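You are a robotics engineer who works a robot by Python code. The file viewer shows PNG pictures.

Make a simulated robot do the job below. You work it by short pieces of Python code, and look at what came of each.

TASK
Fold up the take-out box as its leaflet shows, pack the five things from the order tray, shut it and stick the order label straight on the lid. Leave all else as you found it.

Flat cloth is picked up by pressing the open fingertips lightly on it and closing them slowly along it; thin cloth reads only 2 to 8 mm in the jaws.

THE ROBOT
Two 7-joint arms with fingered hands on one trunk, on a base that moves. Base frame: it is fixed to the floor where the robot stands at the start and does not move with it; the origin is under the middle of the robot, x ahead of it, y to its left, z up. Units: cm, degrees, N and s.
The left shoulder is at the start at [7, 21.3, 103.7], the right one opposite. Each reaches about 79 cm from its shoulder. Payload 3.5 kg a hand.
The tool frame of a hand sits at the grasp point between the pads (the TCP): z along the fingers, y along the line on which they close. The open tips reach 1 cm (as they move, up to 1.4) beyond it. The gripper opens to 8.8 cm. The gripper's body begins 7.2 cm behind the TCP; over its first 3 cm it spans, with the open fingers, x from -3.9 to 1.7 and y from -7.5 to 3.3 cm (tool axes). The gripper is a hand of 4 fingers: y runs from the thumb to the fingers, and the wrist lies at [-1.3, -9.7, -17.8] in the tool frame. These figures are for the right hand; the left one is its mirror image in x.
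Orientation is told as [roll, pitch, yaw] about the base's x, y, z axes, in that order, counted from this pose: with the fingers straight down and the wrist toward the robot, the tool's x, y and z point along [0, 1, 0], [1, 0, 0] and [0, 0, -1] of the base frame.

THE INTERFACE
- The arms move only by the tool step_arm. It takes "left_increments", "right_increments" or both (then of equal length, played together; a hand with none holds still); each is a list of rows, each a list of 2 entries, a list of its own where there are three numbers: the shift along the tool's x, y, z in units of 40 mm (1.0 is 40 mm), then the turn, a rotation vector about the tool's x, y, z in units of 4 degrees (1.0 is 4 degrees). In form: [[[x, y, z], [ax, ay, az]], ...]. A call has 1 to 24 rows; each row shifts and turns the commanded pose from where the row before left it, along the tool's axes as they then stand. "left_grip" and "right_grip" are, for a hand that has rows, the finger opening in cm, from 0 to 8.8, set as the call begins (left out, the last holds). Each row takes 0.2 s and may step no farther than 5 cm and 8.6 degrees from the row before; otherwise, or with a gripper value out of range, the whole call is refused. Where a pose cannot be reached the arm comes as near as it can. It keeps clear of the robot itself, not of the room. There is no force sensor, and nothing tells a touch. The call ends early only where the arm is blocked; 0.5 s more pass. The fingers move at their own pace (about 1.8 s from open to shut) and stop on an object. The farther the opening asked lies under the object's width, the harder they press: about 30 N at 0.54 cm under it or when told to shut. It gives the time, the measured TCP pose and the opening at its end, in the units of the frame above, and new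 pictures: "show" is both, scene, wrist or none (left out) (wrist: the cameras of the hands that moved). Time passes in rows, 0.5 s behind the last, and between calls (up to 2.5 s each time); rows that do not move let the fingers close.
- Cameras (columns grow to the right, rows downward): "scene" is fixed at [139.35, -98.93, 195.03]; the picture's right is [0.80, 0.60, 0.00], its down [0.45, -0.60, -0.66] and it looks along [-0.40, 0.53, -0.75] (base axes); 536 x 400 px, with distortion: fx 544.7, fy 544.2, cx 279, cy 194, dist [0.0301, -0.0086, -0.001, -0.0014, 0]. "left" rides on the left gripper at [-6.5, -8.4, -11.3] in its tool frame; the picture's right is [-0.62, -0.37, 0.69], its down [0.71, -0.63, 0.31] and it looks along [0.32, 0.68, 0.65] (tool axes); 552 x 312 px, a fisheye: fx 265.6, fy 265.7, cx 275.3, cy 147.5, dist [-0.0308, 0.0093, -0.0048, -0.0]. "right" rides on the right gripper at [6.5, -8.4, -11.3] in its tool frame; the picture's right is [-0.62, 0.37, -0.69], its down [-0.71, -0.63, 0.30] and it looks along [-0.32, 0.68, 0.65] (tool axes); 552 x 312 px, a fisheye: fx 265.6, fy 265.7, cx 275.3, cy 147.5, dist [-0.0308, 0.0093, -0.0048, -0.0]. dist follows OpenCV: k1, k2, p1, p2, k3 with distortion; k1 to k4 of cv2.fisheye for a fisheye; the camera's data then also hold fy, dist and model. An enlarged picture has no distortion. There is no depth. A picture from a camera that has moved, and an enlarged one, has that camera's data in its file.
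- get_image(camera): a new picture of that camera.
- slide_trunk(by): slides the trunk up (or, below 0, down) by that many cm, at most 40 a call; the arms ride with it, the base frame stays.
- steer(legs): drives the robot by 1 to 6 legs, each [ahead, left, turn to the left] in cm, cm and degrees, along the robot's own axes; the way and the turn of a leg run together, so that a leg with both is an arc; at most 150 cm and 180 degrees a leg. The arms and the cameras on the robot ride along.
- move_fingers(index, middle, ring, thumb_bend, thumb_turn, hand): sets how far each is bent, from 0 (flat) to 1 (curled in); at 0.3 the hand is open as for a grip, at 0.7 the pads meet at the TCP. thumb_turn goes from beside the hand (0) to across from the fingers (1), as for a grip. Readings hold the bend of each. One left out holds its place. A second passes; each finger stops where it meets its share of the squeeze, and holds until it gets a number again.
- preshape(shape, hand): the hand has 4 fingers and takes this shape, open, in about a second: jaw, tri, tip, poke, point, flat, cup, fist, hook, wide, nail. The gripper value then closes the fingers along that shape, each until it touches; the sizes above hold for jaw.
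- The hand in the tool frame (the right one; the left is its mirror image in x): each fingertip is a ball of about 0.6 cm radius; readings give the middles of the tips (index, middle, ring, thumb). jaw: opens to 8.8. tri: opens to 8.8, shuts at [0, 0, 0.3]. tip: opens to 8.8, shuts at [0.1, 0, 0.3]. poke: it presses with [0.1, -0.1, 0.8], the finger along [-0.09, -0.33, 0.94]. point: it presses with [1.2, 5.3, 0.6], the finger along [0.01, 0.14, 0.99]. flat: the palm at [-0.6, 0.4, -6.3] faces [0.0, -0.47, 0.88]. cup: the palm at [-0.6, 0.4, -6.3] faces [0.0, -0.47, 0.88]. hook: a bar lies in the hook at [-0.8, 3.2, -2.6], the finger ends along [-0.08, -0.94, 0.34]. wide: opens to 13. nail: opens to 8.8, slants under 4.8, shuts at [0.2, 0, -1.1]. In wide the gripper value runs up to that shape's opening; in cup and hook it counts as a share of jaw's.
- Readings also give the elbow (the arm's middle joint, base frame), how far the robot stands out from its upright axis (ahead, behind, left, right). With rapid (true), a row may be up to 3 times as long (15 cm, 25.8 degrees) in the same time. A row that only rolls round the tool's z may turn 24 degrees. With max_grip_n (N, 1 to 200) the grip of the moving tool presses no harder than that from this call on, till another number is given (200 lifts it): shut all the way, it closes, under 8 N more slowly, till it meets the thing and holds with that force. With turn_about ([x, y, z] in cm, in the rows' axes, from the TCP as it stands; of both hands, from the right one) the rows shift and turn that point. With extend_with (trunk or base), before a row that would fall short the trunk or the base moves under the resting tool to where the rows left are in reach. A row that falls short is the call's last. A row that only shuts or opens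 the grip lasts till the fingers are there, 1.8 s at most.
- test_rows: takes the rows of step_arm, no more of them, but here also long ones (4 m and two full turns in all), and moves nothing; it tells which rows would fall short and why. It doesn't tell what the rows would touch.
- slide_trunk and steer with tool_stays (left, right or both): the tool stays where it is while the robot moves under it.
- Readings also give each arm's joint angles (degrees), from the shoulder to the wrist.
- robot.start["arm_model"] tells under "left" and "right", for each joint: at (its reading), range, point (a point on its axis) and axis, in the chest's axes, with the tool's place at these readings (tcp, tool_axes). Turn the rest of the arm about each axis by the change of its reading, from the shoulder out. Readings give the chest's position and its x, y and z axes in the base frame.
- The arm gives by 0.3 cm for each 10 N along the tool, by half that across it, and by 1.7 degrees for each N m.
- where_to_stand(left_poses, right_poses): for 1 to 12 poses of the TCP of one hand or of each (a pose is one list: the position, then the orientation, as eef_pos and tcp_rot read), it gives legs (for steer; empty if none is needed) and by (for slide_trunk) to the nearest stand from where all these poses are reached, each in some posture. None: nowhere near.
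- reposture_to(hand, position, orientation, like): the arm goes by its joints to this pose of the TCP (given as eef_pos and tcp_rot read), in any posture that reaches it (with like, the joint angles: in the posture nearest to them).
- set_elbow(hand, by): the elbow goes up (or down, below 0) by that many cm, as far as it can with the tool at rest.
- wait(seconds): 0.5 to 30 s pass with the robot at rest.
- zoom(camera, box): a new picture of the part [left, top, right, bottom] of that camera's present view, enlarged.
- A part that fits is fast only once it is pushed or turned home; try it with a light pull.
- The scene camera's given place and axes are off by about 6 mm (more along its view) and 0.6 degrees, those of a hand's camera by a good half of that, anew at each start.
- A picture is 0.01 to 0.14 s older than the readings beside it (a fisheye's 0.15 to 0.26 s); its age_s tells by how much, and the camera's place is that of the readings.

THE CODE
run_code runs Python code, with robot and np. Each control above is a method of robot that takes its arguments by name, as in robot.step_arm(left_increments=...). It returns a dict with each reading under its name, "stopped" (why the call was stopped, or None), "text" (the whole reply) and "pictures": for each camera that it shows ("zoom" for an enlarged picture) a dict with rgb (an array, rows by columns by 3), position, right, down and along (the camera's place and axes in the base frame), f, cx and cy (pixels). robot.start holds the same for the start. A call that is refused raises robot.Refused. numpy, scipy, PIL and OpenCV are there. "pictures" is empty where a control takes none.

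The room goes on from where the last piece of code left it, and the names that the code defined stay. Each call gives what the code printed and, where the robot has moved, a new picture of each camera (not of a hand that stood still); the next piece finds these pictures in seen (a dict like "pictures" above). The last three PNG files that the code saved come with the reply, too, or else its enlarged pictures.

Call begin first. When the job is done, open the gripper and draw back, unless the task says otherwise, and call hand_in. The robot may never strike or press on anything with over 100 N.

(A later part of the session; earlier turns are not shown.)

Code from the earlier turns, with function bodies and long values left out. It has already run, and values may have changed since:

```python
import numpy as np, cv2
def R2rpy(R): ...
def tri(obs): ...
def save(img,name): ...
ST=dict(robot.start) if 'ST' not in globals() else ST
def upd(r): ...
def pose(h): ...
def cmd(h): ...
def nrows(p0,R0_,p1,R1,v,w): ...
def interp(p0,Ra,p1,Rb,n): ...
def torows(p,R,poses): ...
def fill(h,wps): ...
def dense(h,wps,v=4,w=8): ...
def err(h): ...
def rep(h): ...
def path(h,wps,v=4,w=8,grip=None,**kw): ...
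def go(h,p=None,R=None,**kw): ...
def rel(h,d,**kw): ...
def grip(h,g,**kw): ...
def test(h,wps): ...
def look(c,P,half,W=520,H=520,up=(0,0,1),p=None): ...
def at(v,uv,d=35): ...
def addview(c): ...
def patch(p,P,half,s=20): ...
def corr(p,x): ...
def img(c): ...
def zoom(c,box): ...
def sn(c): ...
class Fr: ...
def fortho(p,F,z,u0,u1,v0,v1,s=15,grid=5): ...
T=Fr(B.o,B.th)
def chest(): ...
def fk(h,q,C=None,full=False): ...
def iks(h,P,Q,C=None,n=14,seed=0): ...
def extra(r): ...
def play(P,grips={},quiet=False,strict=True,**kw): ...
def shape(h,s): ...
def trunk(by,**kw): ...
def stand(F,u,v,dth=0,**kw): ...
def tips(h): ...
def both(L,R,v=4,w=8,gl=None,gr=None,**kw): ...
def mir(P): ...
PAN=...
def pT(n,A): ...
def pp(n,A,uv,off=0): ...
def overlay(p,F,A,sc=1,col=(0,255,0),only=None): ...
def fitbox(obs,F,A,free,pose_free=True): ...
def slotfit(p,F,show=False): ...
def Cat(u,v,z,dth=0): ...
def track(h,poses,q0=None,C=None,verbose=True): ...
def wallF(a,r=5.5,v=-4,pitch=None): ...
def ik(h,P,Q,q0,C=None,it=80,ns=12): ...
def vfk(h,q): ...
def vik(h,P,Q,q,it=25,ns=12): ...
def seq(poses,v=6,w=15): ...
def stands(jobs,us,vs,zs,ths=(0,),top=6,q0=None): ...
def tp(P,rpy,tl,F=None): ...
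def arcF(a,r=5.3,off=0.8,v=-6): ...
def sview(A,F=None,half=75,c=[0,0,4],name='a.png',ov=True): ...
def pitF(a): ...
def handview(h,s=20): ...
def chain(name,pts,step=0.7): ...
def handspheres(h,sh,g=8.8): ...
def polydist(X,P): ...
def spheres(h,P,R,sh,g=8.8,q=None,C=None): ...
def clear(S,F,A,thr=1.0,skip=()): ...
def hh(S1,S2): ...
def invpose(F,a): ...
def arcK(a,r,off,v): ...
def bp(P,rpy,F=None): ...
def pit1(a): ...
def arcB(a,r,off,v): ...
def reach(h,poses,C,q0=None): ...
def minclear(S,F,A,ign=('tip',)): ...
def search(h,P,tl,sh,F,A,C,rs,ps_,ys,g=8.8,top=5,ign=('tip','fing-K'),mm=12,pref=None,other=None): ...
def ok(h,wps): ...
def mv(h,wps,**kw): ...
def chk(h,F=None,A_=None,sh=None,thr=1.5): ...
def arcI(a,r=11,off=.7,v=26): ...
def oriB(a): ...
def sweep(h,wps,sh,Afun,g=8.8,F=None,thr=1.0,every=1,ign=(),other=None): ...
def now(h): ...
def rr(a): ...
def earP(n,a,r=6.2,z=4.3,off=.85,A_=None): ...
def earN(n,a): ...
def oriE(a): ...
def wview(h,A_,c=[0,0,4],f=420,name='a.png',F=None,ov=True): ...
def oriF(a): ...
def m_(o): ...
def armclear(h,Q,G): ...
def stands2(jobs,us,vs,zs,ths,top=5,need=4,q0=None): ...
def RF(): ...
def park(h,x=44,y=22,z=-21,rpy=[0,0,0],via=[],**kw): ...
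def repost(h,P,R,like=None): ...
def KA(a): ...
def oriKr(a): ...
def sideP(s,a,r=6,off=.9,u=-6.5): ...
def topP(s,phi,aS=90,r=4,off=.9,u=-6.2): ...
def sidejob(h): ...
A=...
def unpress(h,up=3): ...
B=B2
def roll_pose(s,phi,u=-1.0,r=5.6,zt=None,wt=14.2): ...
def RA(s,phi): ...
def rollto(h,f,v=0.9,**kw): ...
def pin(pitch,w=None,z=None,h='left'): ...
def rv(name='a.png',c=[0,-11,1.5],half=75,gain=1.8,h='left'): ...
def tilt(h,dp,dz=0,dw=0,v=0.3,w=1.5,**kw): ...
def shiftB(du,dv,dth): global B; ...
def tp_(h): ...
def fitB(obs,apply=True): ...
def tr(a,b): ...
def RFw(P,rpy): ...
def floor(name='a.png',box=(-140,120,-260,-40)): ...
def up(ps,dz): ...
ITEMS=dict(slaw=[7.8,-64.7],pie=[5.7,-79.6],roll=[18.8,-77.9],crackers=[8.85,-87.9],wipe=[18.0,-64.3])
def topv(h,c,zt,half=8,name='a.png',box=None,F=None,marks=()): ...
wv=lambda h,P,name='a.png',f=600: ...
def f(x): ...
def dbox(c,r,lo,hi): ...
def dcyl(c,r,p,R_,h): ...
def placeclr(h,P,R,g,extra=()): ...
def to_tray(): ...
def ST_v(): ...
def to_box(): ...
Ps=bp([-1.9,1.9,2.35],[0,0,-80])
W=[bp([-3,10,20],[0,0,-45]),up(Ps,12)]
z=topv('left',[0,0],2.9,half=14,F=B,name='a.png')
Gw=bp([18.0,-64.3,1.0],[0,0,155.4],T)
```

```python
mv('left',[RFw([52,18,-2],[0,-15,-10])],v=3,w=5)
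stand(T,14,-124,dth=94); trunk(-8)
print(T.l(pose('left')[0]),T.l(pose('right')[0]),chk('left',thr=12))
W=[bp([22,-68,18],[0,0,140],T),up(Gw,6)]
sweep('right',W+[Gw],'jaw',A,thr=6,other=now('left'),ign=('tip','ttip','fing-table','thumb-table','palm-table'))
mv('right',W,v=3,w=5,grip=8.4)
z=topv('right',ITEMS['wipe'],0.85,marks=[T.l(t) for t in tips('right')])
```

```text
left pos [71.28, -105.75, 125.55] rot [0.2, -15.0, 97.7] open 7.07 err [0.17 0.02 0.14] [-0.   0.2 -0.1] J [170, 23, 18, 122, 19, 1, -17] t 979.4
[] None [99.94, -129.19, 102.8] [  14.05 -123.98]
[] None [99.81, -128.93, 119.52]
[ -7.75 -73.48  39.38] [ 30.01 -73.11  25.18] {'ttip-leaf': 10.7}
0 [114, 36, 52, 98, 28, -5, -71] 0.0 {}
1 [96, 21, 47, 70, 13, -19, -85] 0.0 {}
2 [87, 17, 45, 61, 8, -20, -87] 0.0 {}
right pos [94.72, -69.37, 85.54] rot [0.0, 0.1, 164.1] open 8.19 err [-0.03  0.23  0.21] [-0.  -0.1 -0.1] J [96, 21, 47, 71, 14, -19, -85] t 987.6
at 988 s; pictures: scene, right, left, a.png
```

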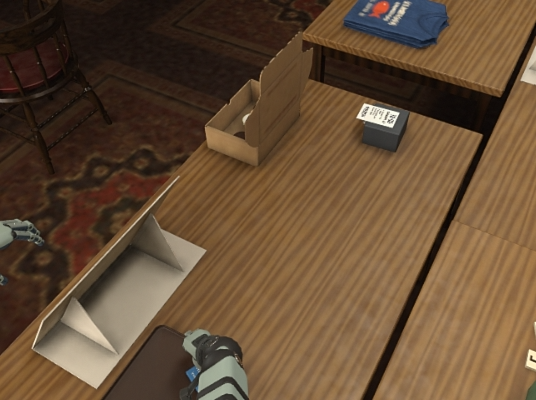

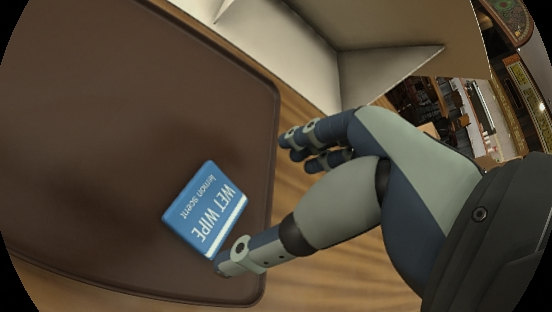

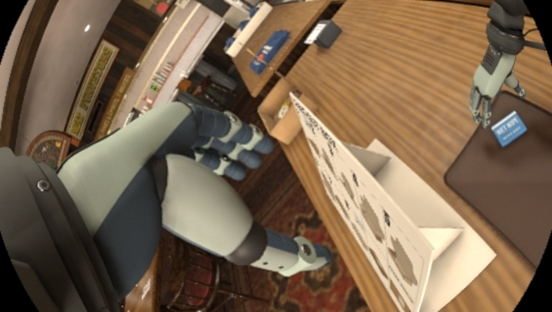

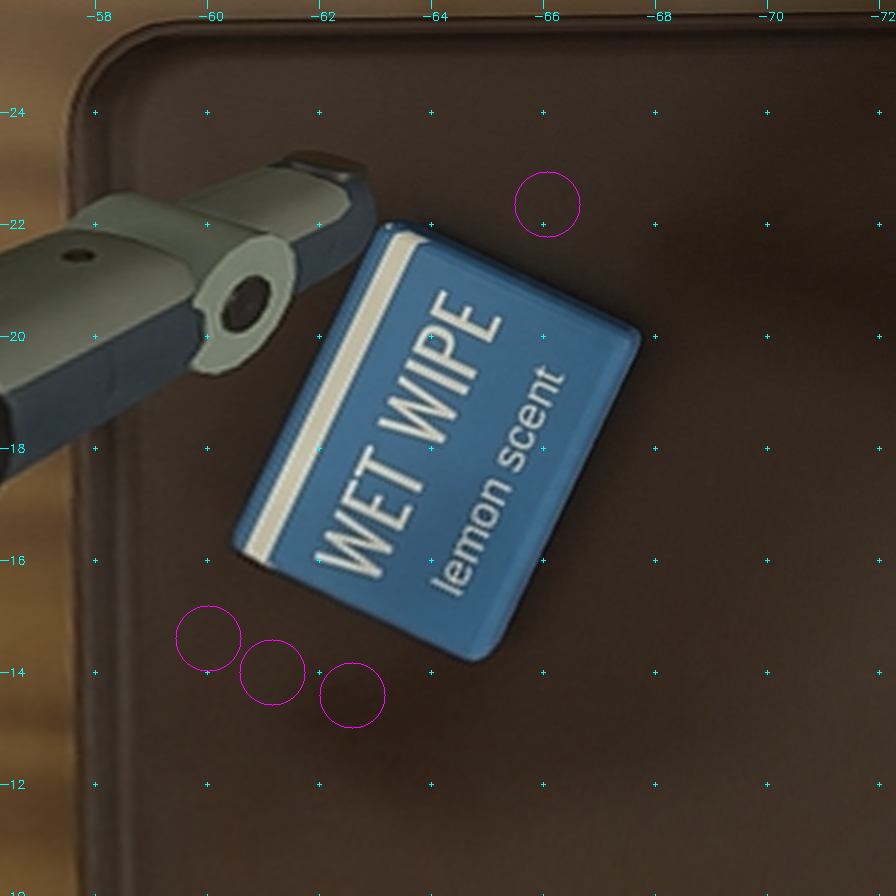

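```python
Gw=bp([17.93,-64.55,0.85],[0,0,154.6],T)
mv('right',[up(Gw,2)],v=1.5); mv('right',[Gw],v=0.5); print([T.l(t).round(2) for t in tips('right')])
grip('right',0.0,max_grip_n=3.5); r=upd(robot.wait(seconds=3)); print(ST['right_opening'],ST['right_fingertips'])
r=upd(robot.wait(seconds=2)); print(ST['right_opening'],ST['right_fingertips'])
z=look('right',pose('right')[0],90,W=900,H=700); save(z['rgb'],'a.png')
mv('right',[up(Gw,2.5)],v=0.5)
r=upd(robot.wait(seconds=2)); print(ST['right_opening'],ST['right_fingertips'])
z=look('left',pose('right')[0],30,W=900,H=700); save(z['rgb'],'b.png')
```

```text
right pos [94.69, -69.51, 81.09] rot [0.1, 0.0, 163.6] open 8.19 err [-0.03  0.35 -0.09] [-0.1  0.   0.2] J [90, 19, 46, 65, 10, -18, -86] t 988.6
right pos [94.83, -69.61, 79.33] rot [0.0, -0.2, 163.6] open 8.15 err [0.11 0.25 0.15] [0.1 0.2 0.2] J [87, 18, 46, 62, 8, -18, -87] t 989.8
[array([ 13.66, -62.81,   0.74]), array([ 14.08, -61.39,   0.76]), array([ 14.7 , -60.25,   0.97]), array([ 22.4 , -66.36,   0.74])]
right pos [94.78, -69.6, 79.34] rot [0.0, -0.2, 163.6] open 6.63 err [0.06 0.26 0.16] [0.1 0.2 0.2] J [87, 18, 46, 62, 8, -18, -87] t 990.7
6.51 [[0.47, 4.3, 0.37], [-0.9, 3.93, 0.23], [-2.3, 3.91, -0.01], [-0.02, -3.52, 0.21]]
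6.51 [[0.53, 4.37, 0.44], [-0.9, 3.93, 0.23], [-2.3, 3.91, -0.01], [-0.02, -3.52, 0.21]]
right pos [94.65, -69.76, 81.7] rot [0.1, -0.1, 163.7] open 6.55 err [-0.07  0.1   0.02] [-0.1  0.1  0.3] J [91, 20, 47, 67, 11, -18, -86] t 997.7
6.55 [[0.52, 4.3, 0.45], [-0.9, 3.93, 0.23], [-2.3, 3.91, -0.01], [-0.02, -3.52, 0.21]]
at 1000 s; pictures: scene, right, a.png, b.png
```

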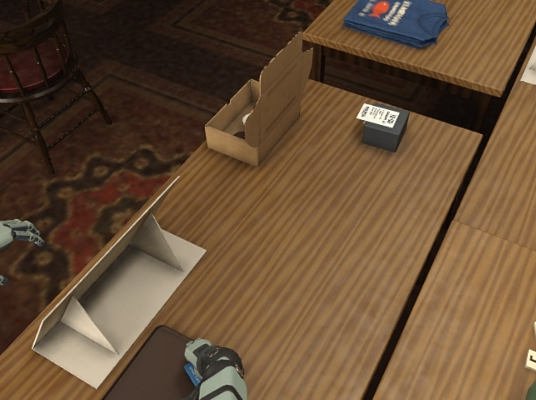

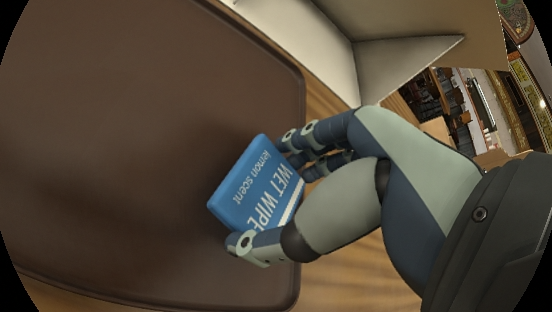

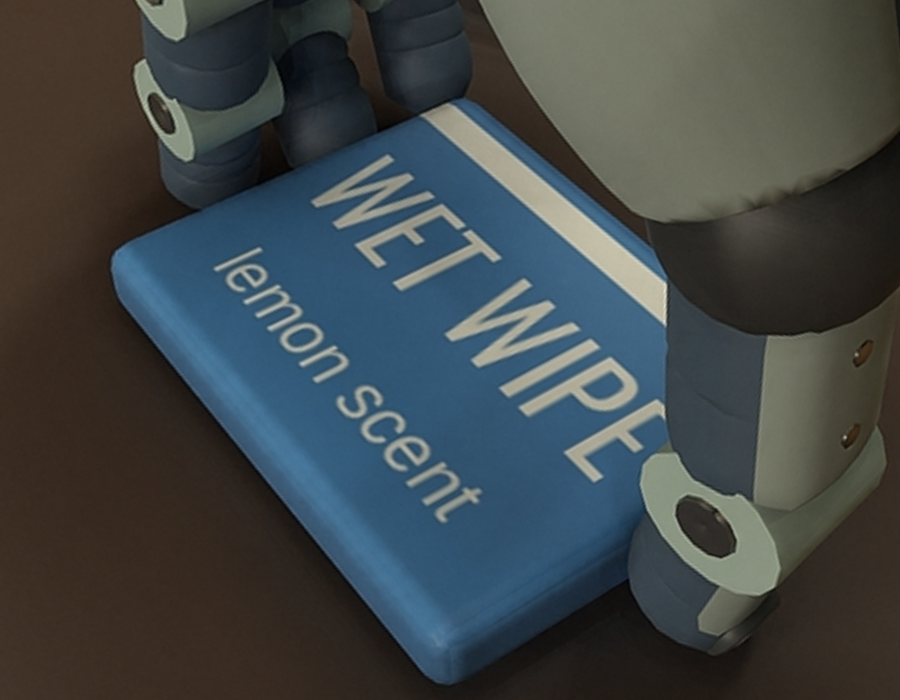

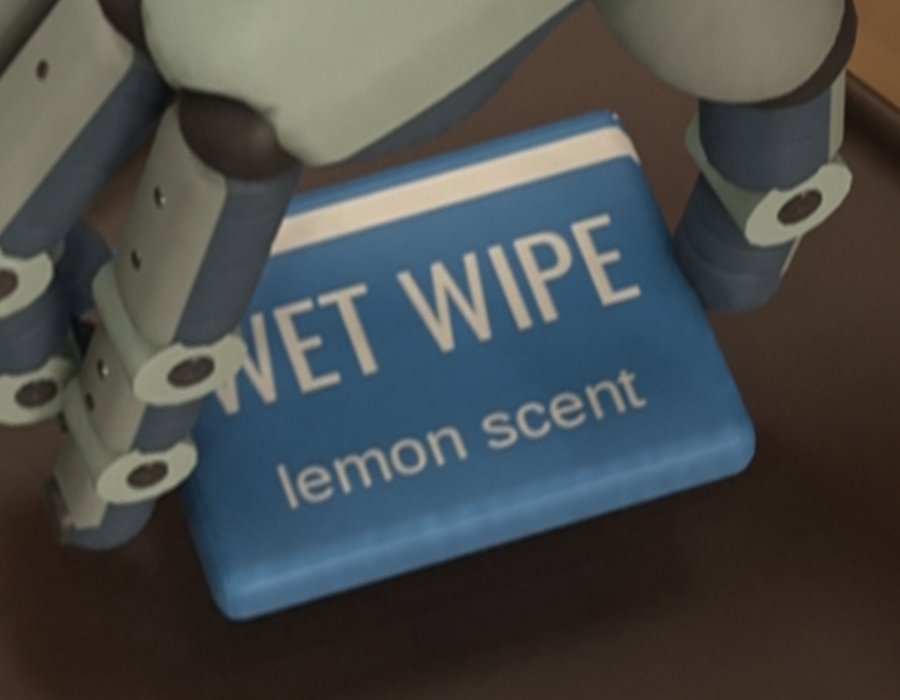

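```python
grip('right',0.0,max_grip_n=5); r=upd(robot.wait(seconds=3)); print(ST['right_opening'],ST['right_fingertips'])
r=upd(robot.wait(seconds=3)); print(ST['right_opening'],ST['right_fingertips'])
z=look('right',pose('right')[0],90,W=900,H=700); save(z['rgb'],'a.png')
z=look('left',pose('right')[0],30,W=900,H=700); save(z['rgb'],'b.png')
```

```text
right pos [94.67, -69.74, 81.7] rot [0.1, -0.1, 163.7] open 6.54 err [-0.05  0.12  0.02] [-0.1  0.1  0.3] J [91, 20, 47, 67, 12, -18, -86] t 1000.3
6.51 [[0.49, 4.15, 0.53], [-0.9, 3.93, 0.23], [-2.31, 3.8, -0.01], [-0.02, -3.52, 0.21]]
6.52 [[0.48, 4.13, 0.47], [-0.9, 3.93, 0.23], [-2.34, 3.88, 0.05], [-0.02, -3.52, 0.21]]
at 1006 s; pictures: scene, a.png, b.png
```

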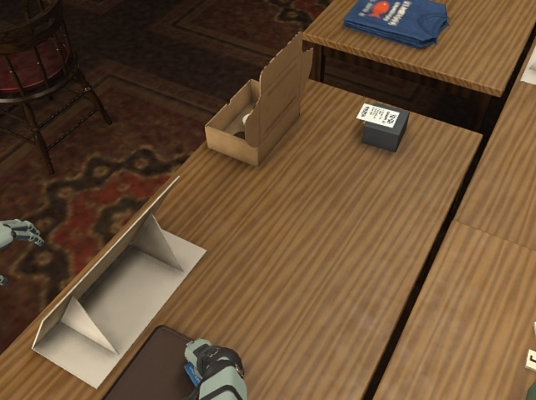

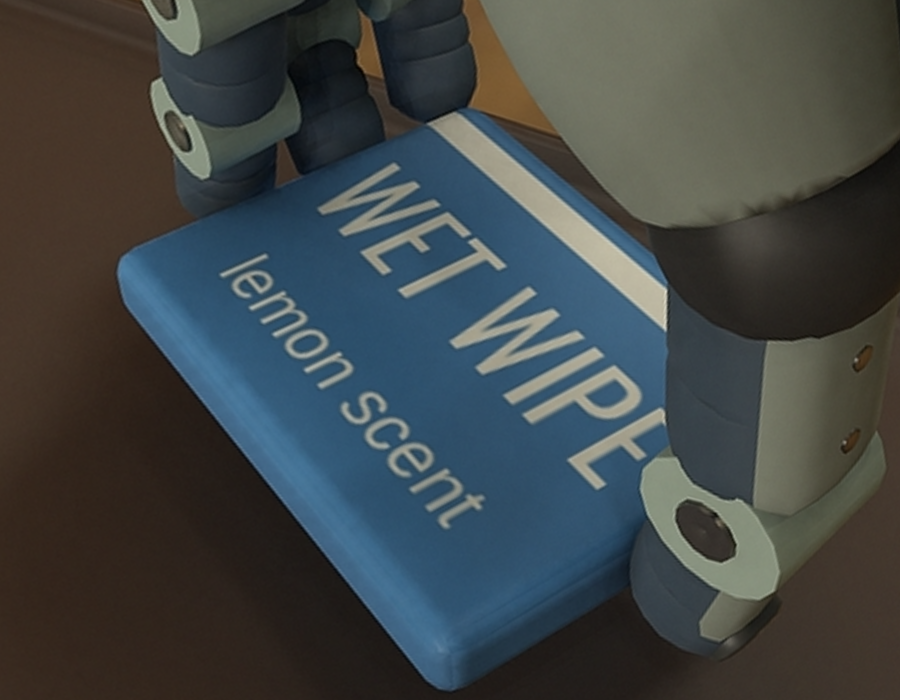

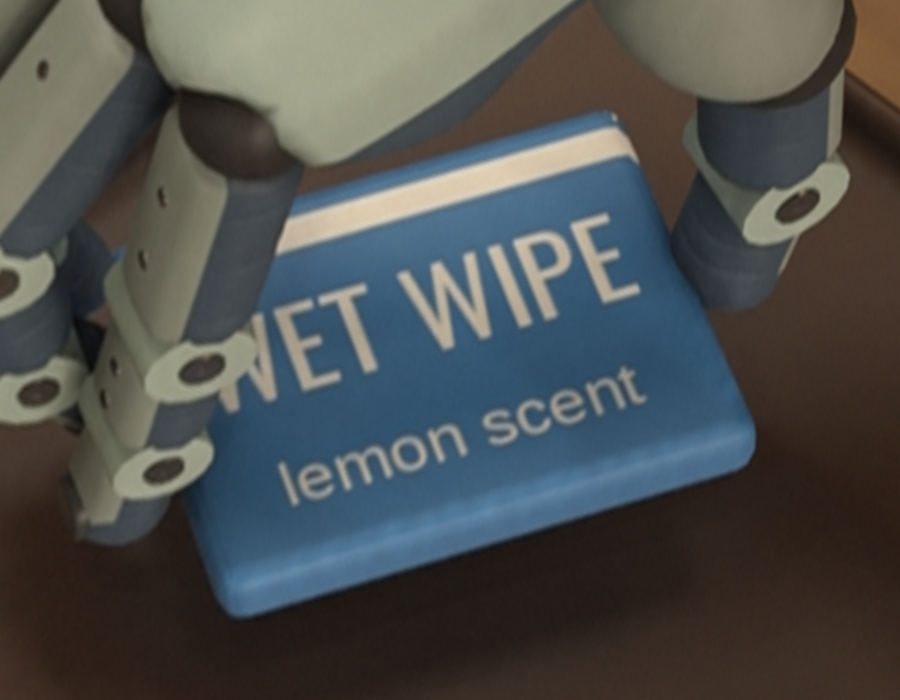

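```python
P0,R0=up(Gw,4)
path('right',[(P0,R0),(P0+[0,-3,0],R0),(P0+[3,0,2],R0),(P0+[0,0,-1],R0),(P0+[-3,-2,2],R0),(P0,R0)],v=4.5,w=8)
r=upd(robot.wait(seconds=5)); print(ST['right_opening'],ST['right_fingertips'])
z=look('right',pose('right')[0],90,W=900,H=700); save(z['rgb'],'a.png')
```

```text
right pos [94.85, -70.06, 83.11] rot [0.3, 0.0, 163.6] open 6.52 err [ 0.13 -0.2  -0.07] [  0.1   0.4 163.6] J [93, 21, 48, 70, 13, -17, -86] t 1008.3
6.51 [[0.48, 4.13, 0.47], [-0.9, 3.93, 0.23], [-2.34, 3.88, 0.05], [-0.02, -3.52, 0.21]]
at 1013 s; pictures: scene, right, a.png
```

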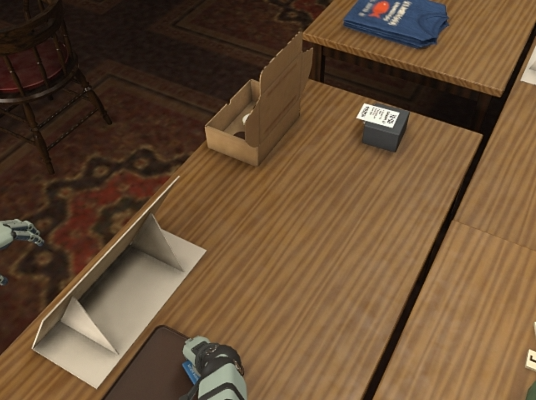

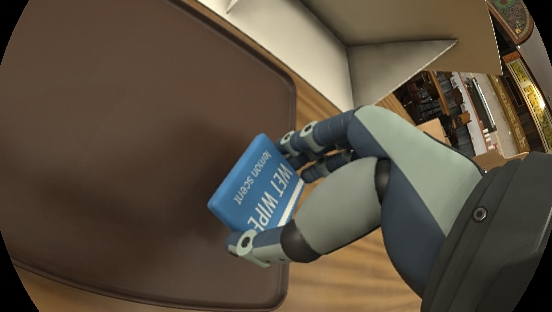

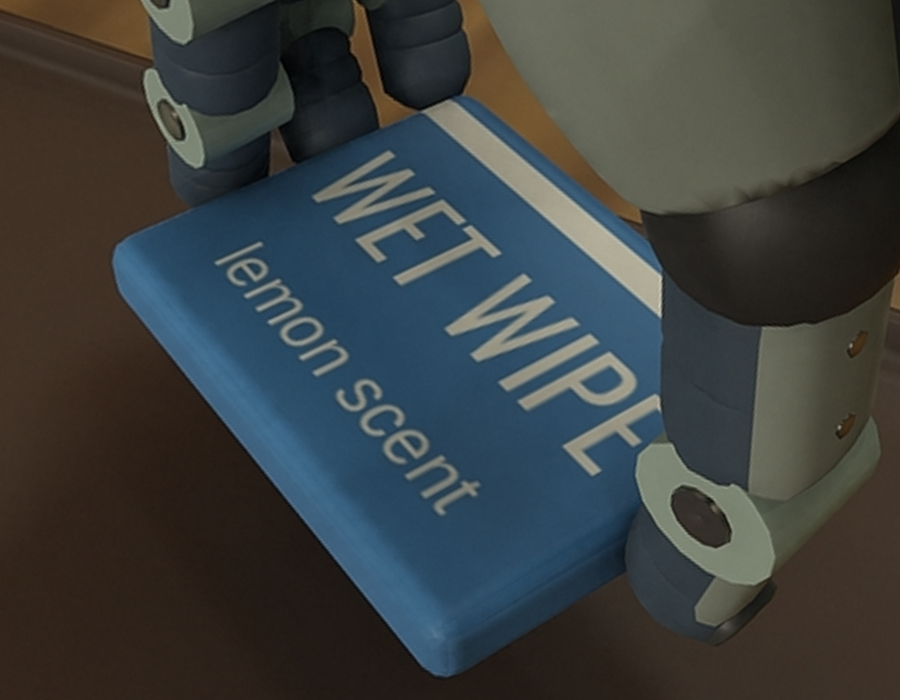

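```python
import types,dis
def gl(code):
    s={i.argval for i in dis.get_instructions(code) if i.opname=='LOAD_GLOBAL'}
    for c in code.co_consts:
        if isinstance(c,types.CodeType): s|=gl(c)
    return s
use={}
G_=globals()
for n_,f_ in list(G_.items()):
    fs=[f_] if isinstance(f_,types.FunctionType) else ([m for m in vars(f_).values() if isinstance(m,types.FunctionType)] if n_=='Fr' else [])
    for f__ in fs:
        if f__.__globals__ is G_:
            for g_ in gl(f__.__code__):
                if g_ in G_ and not isinstance(G_[g_],(types.FunctionType,types.ModuleType,type)): use.setdefault(g_,[]).append(n_)
for k_,v_ in use.items(): print(k_,type(G_[k_]).__name__,v_[:8])
R0=np.array([[0,1,0],[1,0,0],[0,0,-1.]])
print(err('right'),R2rpy(pose('right')[1]),ST['right_tcp_rot'],R2rpy(cmd('right')[1]))
```

```text
R0 ndarray ['rpy2R', 'R2rpy']
ST dict ['upd', 'pose', 'rep', 'chest', 'trunk', 'stand', 'tips', 'track']
CMD dict ['sync', 'cmd', 'play']
robot Robot ['play', 'test', 'img', 'zoom', 'ok', 'shape', 'trunk', 'stand']
CAL dict ['img', 'zoom', 'sn']
VIEWS list ['addview']
seen dict ['sn']
AM dict ['fk', 'ik', 'iks', 'track']
KEYS list ['extra']
obj ndarray ['f']
px ndarray ['f']
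z dict ['f']
T Fr ['f', 'fitbox', 'slotfit', 'Cat', 'track', 'stands', 'clear', 'armclear']
P0 ndarray ['f']
PAN dict ['pT', 'overlay', 'clear']
SLOTS list ['overlay', 'slotfit']
B Fr ['tp', 'wallF', 'sview', 'bp', 'chk', 'sweep', 'wview', 'roll_pose']
_M dict ['vfk', 'vik', 'stands', 'reach']
OBST dict ['clear', 'armclear']
A dict ['chk', 'earP', 'KA', 'RA', 'placeclr']
IX dict ['sidejob']
zr dict ['tr']
zl dict ['tr']
(array([ 0.02, -0.11,  0.05]), array([-0. , -0.1,  0.2])) [  0.    0.1 163.6] [0.0, 0.1, 163.6] [  0.     0.   163.37]
at 1013 s; pictures: none, as the robot has not moved
```

```python
mv('right',[up(Gw,12),bp([28,-72,22],[0,0,115],T)],v=2.5,w=5)
to_box()
Pw=bp([1.7,8.1,2.45],[0,0,0])
print(placeclr('right',*Pw,7.6,[('slaw',[-1.8,1.7],3.05,3.0)]))
stands2({'right':[up(Pw,14),Pw]},[-70,-65,-60],[20,25,30,35],[115,120,125],[-10,0,10],top=4)
```

```text
right pos [105.94, -75.5, 100.16] rot [0.1, 0.1, 124.0] open 6.51 err [ 0.13  0.19 -0.17] [-0.1  0.   0.2] J [127, 46, 50, 117, 43, 10, -44] t 1016.2
[] None [102.48, -150.97, 104.4] [  13.24 -145.9 ]
[] None [103.02, -150.34, 127.39]
left pos [70.95, -107.61, 111.56] rot [-0.1, -0.1, 94.6] open 7.07 err [ 0.28 -0.1   0.17] [ 0.1 -0.1  0.2] J [153, 23, 13, 123, 16, 5, -21] t 1022.6
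right pos [109.46, -97.73, 111.36] rot [0.0, 0.2, 114.6] open 6.51 err [ 0.04 -0.16 -0.03] [-0.2 -0.1  0.2] J [134, 46, 51, 121, 52, 10, -29] t 1022.6
7.07 6.51 [-11.32 -98.24  33.23] [ 28.25 -94.34  33.03]
[] None [104.1, -150.89, 10.1] [  14.85 -146.07]
[] None [19.48, -156.77, 7.3] [ -69.68 -138.98]
[] None [5.58, -79.05, 7.6] [-71.57 -60.05]
[] None [-6.41, -5.44, 9.4] [-72.2   14.53]
7.07 6.55
(0.25, 'cr')
[-70.0, 30.0, 125.0, 10.0] margin 44 clr 34.3 | r 44 [113, 27, 37, 100, 39, 22, -11]->[90, 23, 38, 82, 26, 29, -20]
[-70.0, 35.0, 120.0, 0.0] margin 43 clr 34.3 | r 43 [116, 23, 43, 95, 39, 13, -20]->[95, 20, 43, 82, 28, 23, -28]
[-70.0, 35.0, 125.0, 10.0] margin 42 clr 34.3 | r 42 [116, 34, 32, 102, 34, 22, -18]->[91, 30, 34, 85, 20, 28, -26]
[-70.0, 35.0, 115.0, 0.0] margin 42 clr 34.3 | r 42 [124, 23, 43, 96, 42, 8, -19]->[103, 22, 42, 88, 33, 21, -24]
at 1042 s; pictures: scene, right, left
```

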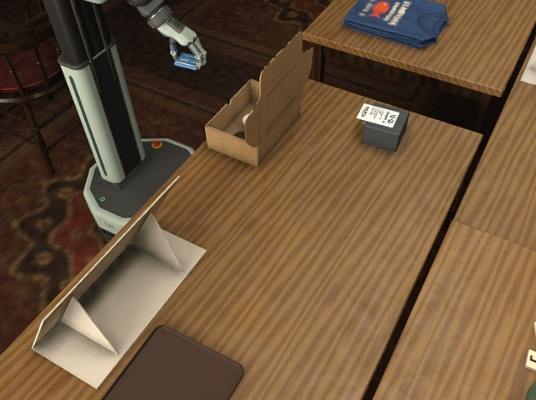

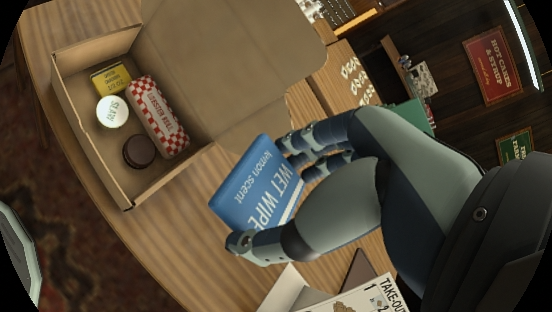

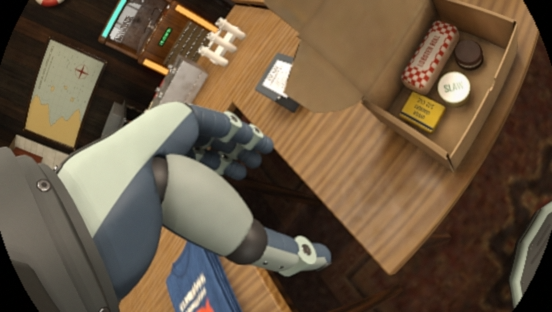

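```python
stand(T,-70,30,dth=0); trunk(-7)
print(B.l(pose('left')[0]),B.l(pose('right')[0]))
Pw=bp([1.7,8.2,2.5],[0,0,0])
W=[bp([-2,6,19],[0,0,3]),up(Pw,10)]
sweep('right',W+[Pw],'jaw',A,g=7.4,thr=2,other=now('left'))
mv('right',W,v=2.5,w=5); mv('right',[up(Pw,2)],v=1.5)
z=look('right',B.w([2,8,2]),110,W=900,H=700); save(z['rgb'],'a.png')
```

```text
[] None [-6.47, 10.36, 8.7] [-69.85  30.15]
[] None [-6.11, 10.34, 120.38]
[-7.33 38.68 26.28] [-7.39 -0.89 26.28]
0 [120, 24, 49, 105, 46, 17, -16] 0.0 {}
1 [108, 16, 48, 90, 42, 18, -16] 0.0 {}
2 [92, 14, 47, 79, 34, 25, -24] 0.0 {'fing-L': 1.8, 'fing-K': 1.8, 'tip-K': 1.9, 'tip-L': 1.9, 'ttip-base': 1.7, 'tip-base': 1.6}
right pos [53.15, 8.74, 90.61] rot [0.0, 0.2, 8.4] open 6.55 err [-0.11 -0.04 -0.22] [-0.   0.2  0.1] J [107, 17, 50, 90, 44, 20, -18] t 1047.7
right pos [53.27, 8.7, 82.77] rot [0.0, 0.2, 8.5] open 6.55 err [ 0.01 -0.08 -0.06] [-0.   0.2  0.2] J [96, 14, 46, 83, 36, 24, -21] t 1049.2
at 1049 s; pictures: scene, right, left, a.png
```

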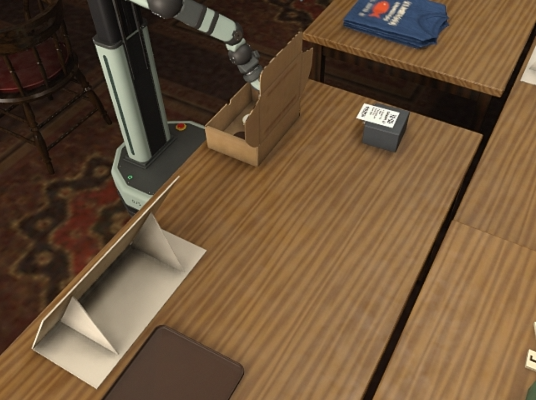

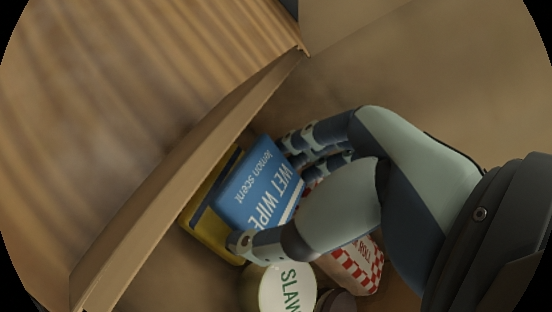

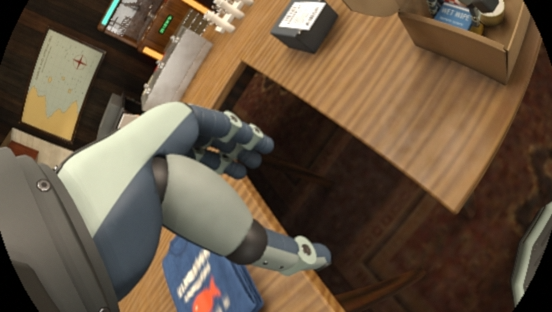

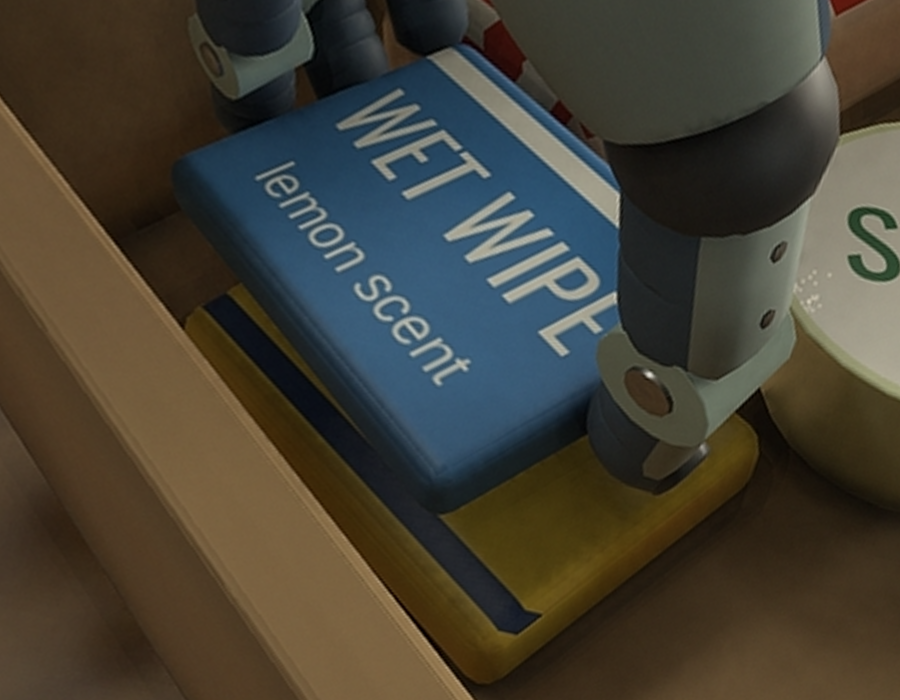

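```python
Pw=bp([1.7,8.15,2.45],[0,0,0])
mv('right',[Pw],v=0.5)
grip('right',7.8); r=upd(robot.wait(seconds=1.5)); print(ST['right_opening'],ST['right_fingertips'])
mv('right',[up(Pw,3)],v=0.6); mv('right',[up(Pw,10),bp([-5,-4,19],[0,10,5])],v=2,w=5)
z=topv('right',[0,0],2.5,half=14,F=B,name='a.png')
a=wview('right',A,c=[0,0,3],f=560,name='b.png')
```

```text
right pos [53.24, 8.72, 80.7] rot [0.1, 0.1, 8.4] open 6.53 err [-0.03 -0.01 -0.08] [0.1 0.1 0.1] J [94, 13, 44, 80, 33, 24, -21] t 1050.6
right pos [53.09, 8.81, 80.69] rot [0.1, 0.2, 8.5] open 7.97 err [-0.18  0.08 -0.09] [0.1 0.2 0.2] J [94, 13, 44, 80, 33, 24, -21] t 1052.3
7.7 [[0.56, 4.47, 0.31], [-0.89, 4.56, 0.27], [-2.37, 4.47, 0.02], [-0.03, -4.58, 0.3]]
right pos [53.41, 8.7, 83.61] rot [0.0, 0.2, 8.4] open 7.7 err [ 0.14 -0.03 -0.17] [-0.   0.2  0.1] J [97, 15, 47, 83, 37, 24, -21] t 1055.1
right pos [48.3, -4.38, 97.17] rot [0.2, 10.1, 13.3] open 7.7 err [-0.1  -0.12 -0.16] [ 0.2  0.1 -0.1] J [124, 41, 45, 107, 48, 4, -33] t 1058.1
at 1058 s; pictures: scene, right, a.png, b.png
```

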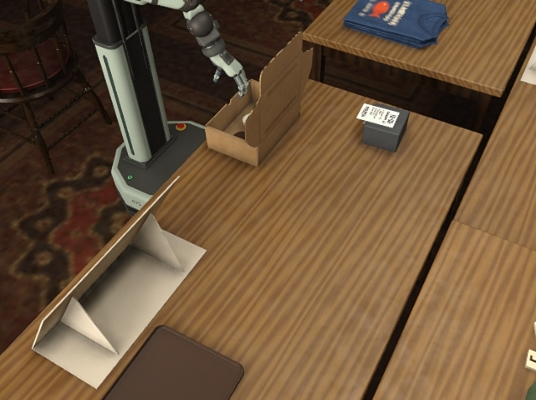

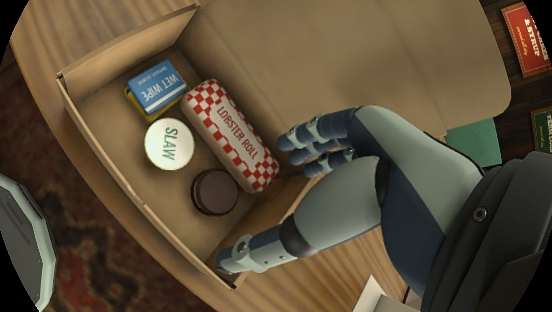

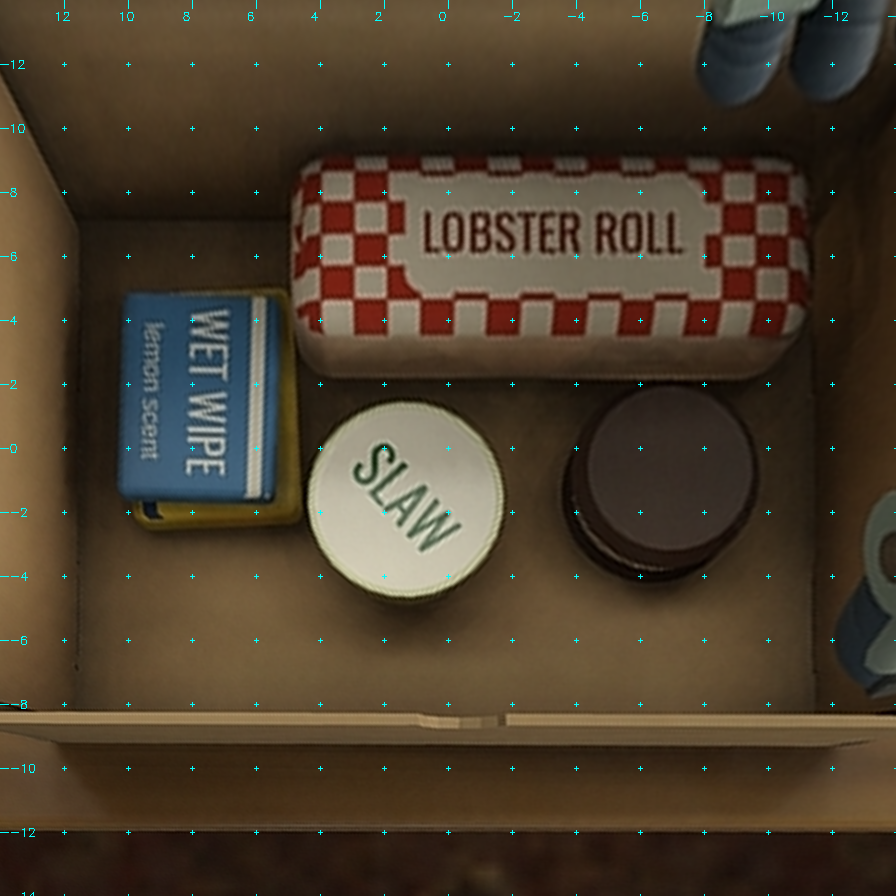

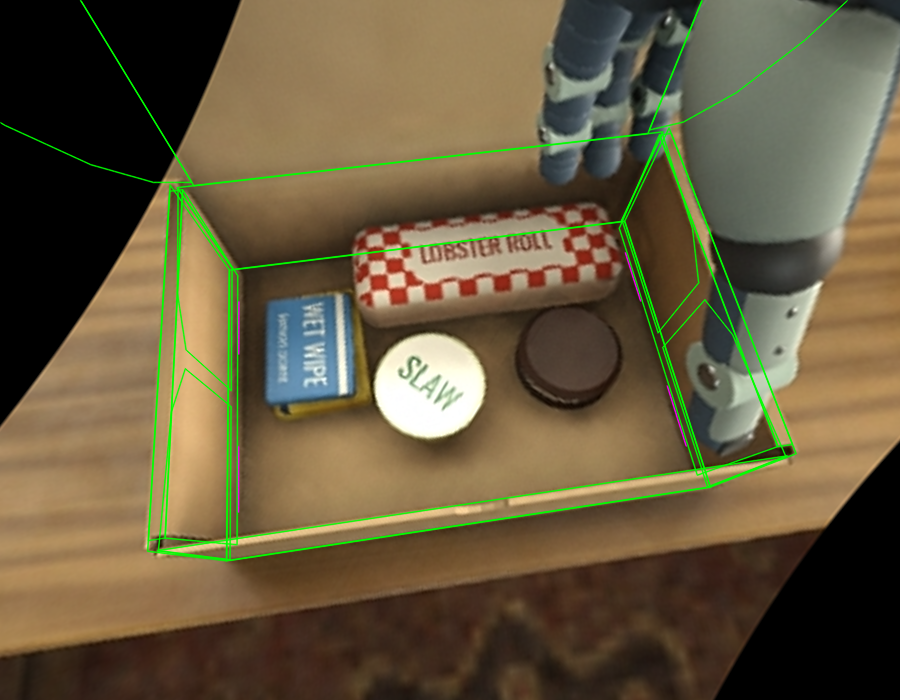

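```python
for k_ in ('L','T','Dl','K'): print(k_,PAN[k_])
stand(T,-80,14,dth=0)
mv('right',[bp([-22,-8,18],[0,-25,15])],v=3,w=5)
print(ST['right_joint angles'])
p=img('right'); print(B.l(p['position']))
a=wview('right',A,c=[9,0,18],f=620,name='a.png')
sview(A,half=85,c=[2,0,16],name='b.png')
```

```text
L ('K', (17.15, 0), (1, 0), [(17.15, -12.2), (17.15, 12.2), (34.6, 12.2), (34.6, -12.2)])
T ('L', (34.6, 0), (1, 0), [(34.6, -11.8), (34.6, 11.8), (40.3, 11.8), (41.7, 11.2), (42.3, 9.8), (42.3, -9.8), (41.7, -11.2), (40.3, -11.8)])
Dl ('L', (0, 12.2), (0, 1), [(17.4, 12.2), (17.7, 14), (19.3, 16.2), (22, 18.3), (24.8, 19.7), (31.3, 19.7), (34, 12.2)])
K ('base', (9, 0), (1, 0), [(9, -13.05), (9, 13.05), (17.15, 13.05), (17.15, -13.05)])
[] None [-13.83, -7.11, 7.9] [-79.79  14.01]
right pos [32.17, -10.65, 96.27] rot [0.0, -24.8, 23.3] open 7.7 err [ 0.02  0.03 -0.06] [-0.1  0.2 -0. ] J [108, 43, 44, 139, 7, 68, -58] t 1062.3
[108.0, 43.1, 43.9, 139.2, 6.6, 68.2, -57.7]
[-35.89  -4.99  24.55]
at 1062 s; pictures: scene, right, left, a.png, b.png
```

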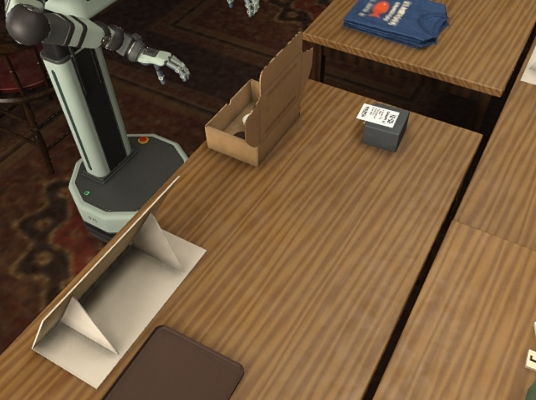

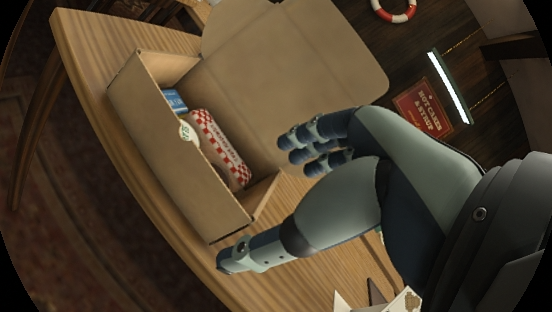

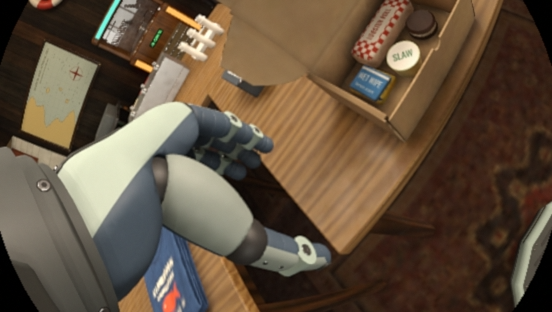

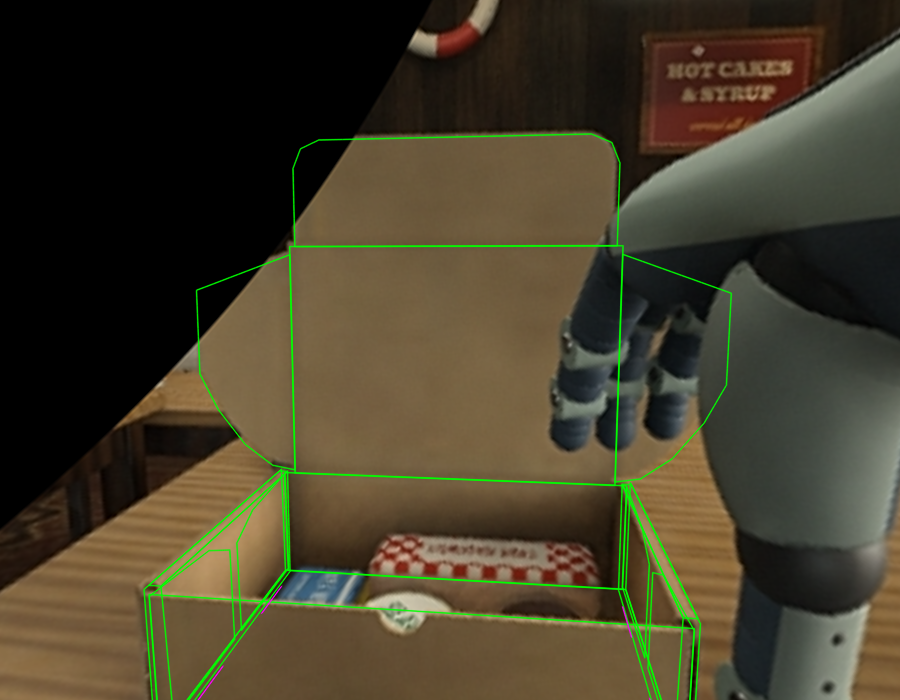

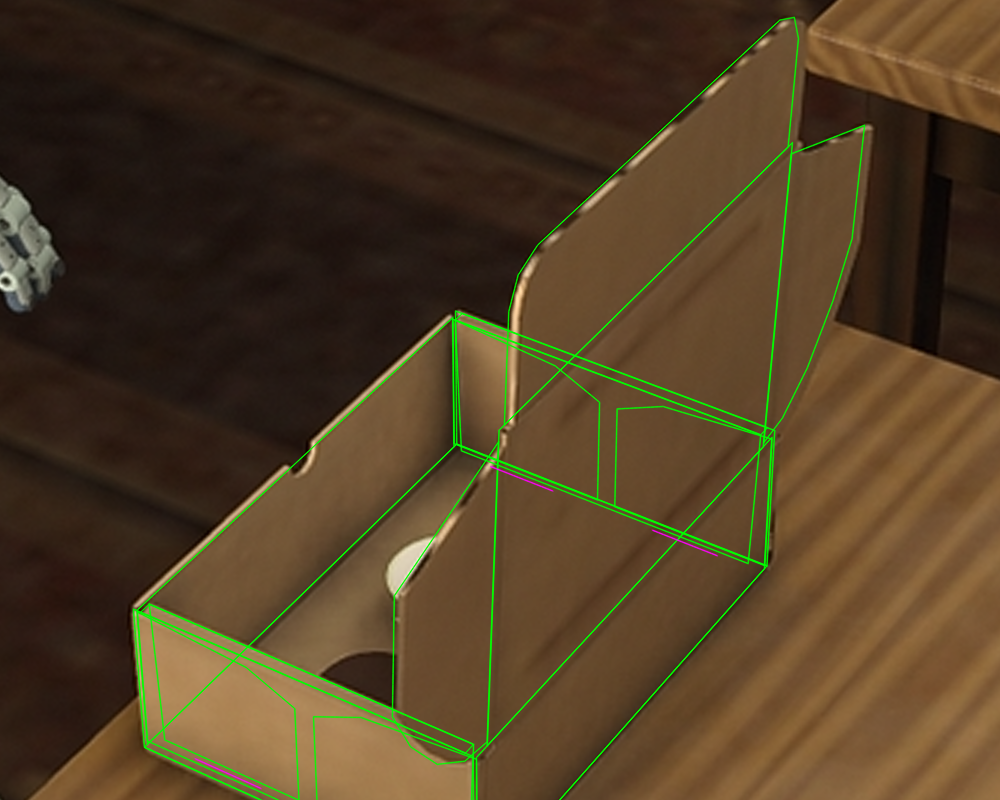

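```python
A.update(L=-2.5,T=0,Dl=0,Dr=0)
def MID(h): return np.array([-0.9 if h=='right' else 0.9,5.0,0.3])
def dustP(s,th,r=5.8,sl=11.8,tilt_=55,yaw=None,off=-0.85,A_=None):
    n='Dl' if s>0 else 'Dr'; h='left' if s>0 else 'right'
    q=pp(n,dict(A_ or A,**{n:th}),(17.15+sl,s*(12.2+r)),off)
    y=np.interp(th,[0,60,110,150],[-8,0,20,45]) if yaw is None else yaw
    return tp(q,[-s*tilt_,0,s*y],MID(h))
print(pp('Dl',A,(29,18),-.85),pp('Dl',dict(A,Dl=90),(29,18),-.85),pp('T',A,(37,0),0))
TH_=[0,20,40,60,80,100,120,135,150]
hold=lambda s: bp([9.85,-s*3,28.0],[0,-12,0])
jobs={'left':[dustP(1,t) for t in TH_],'right':[up(hold(1),10),hold(1)]}
stands2(jobs,[-65,-60,-55,-50],[5,12,20,28],[115,120,127],[-15,0,15],top=5)
for t in TH_:
    P,R=dustP(1,t); S=spheres('left',P,R,'jaw',8.8)
    print(t,clear(S,B,dict(A,Dl=t),1.2),hh(S,spheres('right',*hold(1),'jaw',0.3)))
print(clear(spheres('right',*hold(1),'jaw',0.3),B,A,1.2))
```

```text
[10.37 18.   19.95] [ 3.72 13.05 20.24] [ 9.87  0.   27.98]
[-65.0, 12.0, 127.0, 15.0] margin 32 clr 35.1 | l 34 [86, 23, 49, 58, -17, -32, -18]->[76, 11, 74, 97, 16, 65, 2] | r 32 [138, 22, 40, 104, 52, 12, 0]->[125, 21, 37, 104, 48, 26, 3]
[-65.0, 20.0, 127.0, 0.0] margin 30 clr 35.1 | l 30 [95, 38, 40, 83, -20, -12, -19]->[68, 17, 84, 101, 20, 80, 2] | r 37 [130, 19, 50, 94, 47, 11, -16]->[117, 19, 48, 95, 42, 24, -17]
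[-65.0, 5.0, 120.0, 15.0] margin 28 clr 35.1 | l 31 [94, 29, 48, 58, -17, -42, -15]->[96, 20, 68, 108, 35, 56, 27] | r 28 [142, 9, 44, 90, 56, -2, 1]->[131, 9, 42, 96, 53, 12, 7]
[-65.0, 5.0, 127.0, 15.0] margin 27 clr 35.1 | l 27 [83, 25, 50, 46, -21, -44, -17]->[83, 21, 65, 102, 9, 59, 2] | r 29 [134, 10, 44, 95, 55, 8, 5]->[121, 9, 41, 95, 52, 21, 9]
[-65.0, 12.0, 127.0, 0.0] margin 27 clr 35.1 | l 27 [95, 45, 36, 77, -24, -23, -19]->[75, 31, 74, 110, 12, 75, 1] | r 29 [127, 6, 54, 86, 52, 9, -9]->[115, 6, 52, 87, 48, 22, -9]
0 {'fing-Dl': 0.1, 'tip-Dl': -0.1} (18.2, 'cam', 'cam')
20 {'fing-Dl': 0.2, 'tip-Dl': -0.3} (17.8, 'cam', 'cam')
40 {'fing-Dl': 0.3, 'tip-Dl': -0.5} (16.9, 'cam', 'cam')
60 {'fing-Dl': 0.4, 'tip-Dl': -0.7} (15.7, 'cam', 'cam')
80 {'fing-Dl': 0.4, 'tip-Dl': -0.7} (13.2, 'cam', 'cam')
100 {'fing-Dl': 0.4, 'tip-Dl': -0.7} (10.5, 'cam', 'cam')
120 {'fing-Dl': 0.4, 'tip-Dl': -0.7} (7.6, 'cam', 'cam')
135 {'fing-Dl': 0.4, 'tip-Dl': -0.7} (5.5, 'cam', 'cam')
150 {'fing-Dl': 0.4, 'tip-Dl': -0.7} (4.1, 'cam', 'cam')
{'fing-T': 0.3, 'tip-T': -0.1, 'thumb-T': 1.2, 'ttip-T': 0.1, 'palm-T': 0.8}
at 1062 s; pictures: none, as the robot has not moved
```

```python
def dustP2(s,th,**kw):
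    n='Dl' if s>0 else 'Dr'; h='left' if s>0 else 'right'; off=-0.85
    for i in range(2):
        P,R=dustP(s,th,off=off,**kw); c=clear(spheres(h,P,R,'jaw',8.8),B,dict(A,**{n:th}),3); m=min(v for k,v in c.items() if k.endswith(n)); off+=m+0.1
    return dustP(s,th,off=off,**kw)
hold=lambda s: bp([9.9,-s*5.5,28.0],[0,-12,0])
mv('right',[bp([-14,-14,24],[0,-15,15])],v=3,w=5)
trunk(127.3-ST['chest position'][2])
print(B.l(pose('left')[0]),B.l(pose('right')[0]))
mv('right',[bp([-8,-10,39],[0,-12,5])],v=3,w=5,grip=4.5)
mv('left',[bp([-12,27,28],[-25,0,-10])],v=3,w=5,grip=8.8)
stand(T,-65,12,dth=10,tool_stays='both')
mv('right',[up(hold(1),10)],v=3,w=5)
a=wview('right',A,c=[9.9,-2,30],f=450,name='a.png'); print(ST['right_joint angles'],ST['left_joint angles'])
```

```text
right pos [41.01, -15.52, 102.38] rot [-0.2, -15.3, 23.5] open 7.7 err [ 0.07 -0.06  0.05] [-0.1 -0.4  0.1] J [126, 48, 48, 123, 33, 30, -42] t 1063.7
[] None [-13.58, -6.7, 127.51]
[-17.02  22.66  33.43] [-14.01 -13.99  31.01]
right pos [46.42, -10.45, 117.53] rot [0.0, -11.8, 13.2] open 4.5 err [0.12 0.18 0.2 ] [-0.   0.2 -0.1] J [132, 27, 54, 104, 49, 14, -21] t 1066.6
left pos [36.84, 25.51, 106.07] rot [-25.0, 0.1, -1.8] open 8.81 err [-0.14  0.11 -0.26] [ 0.   0.1 -0.1] J [134, 42, 10, 100, -4, -12, -31] t 1068.6
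['cut short: leg 2'] None [0.33, -6.44, 15.4] [-65.69  12.51]
right pos [63.39, -3.53, 116.19] rot [0.1, -12.0, 8.4] open 4.48 err [ 0.03  0.06 -0.14] [0.1 0.  0.1] J [129, 21, 53, 97, 55, 15, -10] t 1075.4
[129.1, 21.2, 52.7, 97.1, 55.3, 15.0, -10.1] [150.3, 49.1, -0.6, 125.9, -2.4, -3.3, -41.9]
at 1075 s; pictures: scene, right, left, a.png
```

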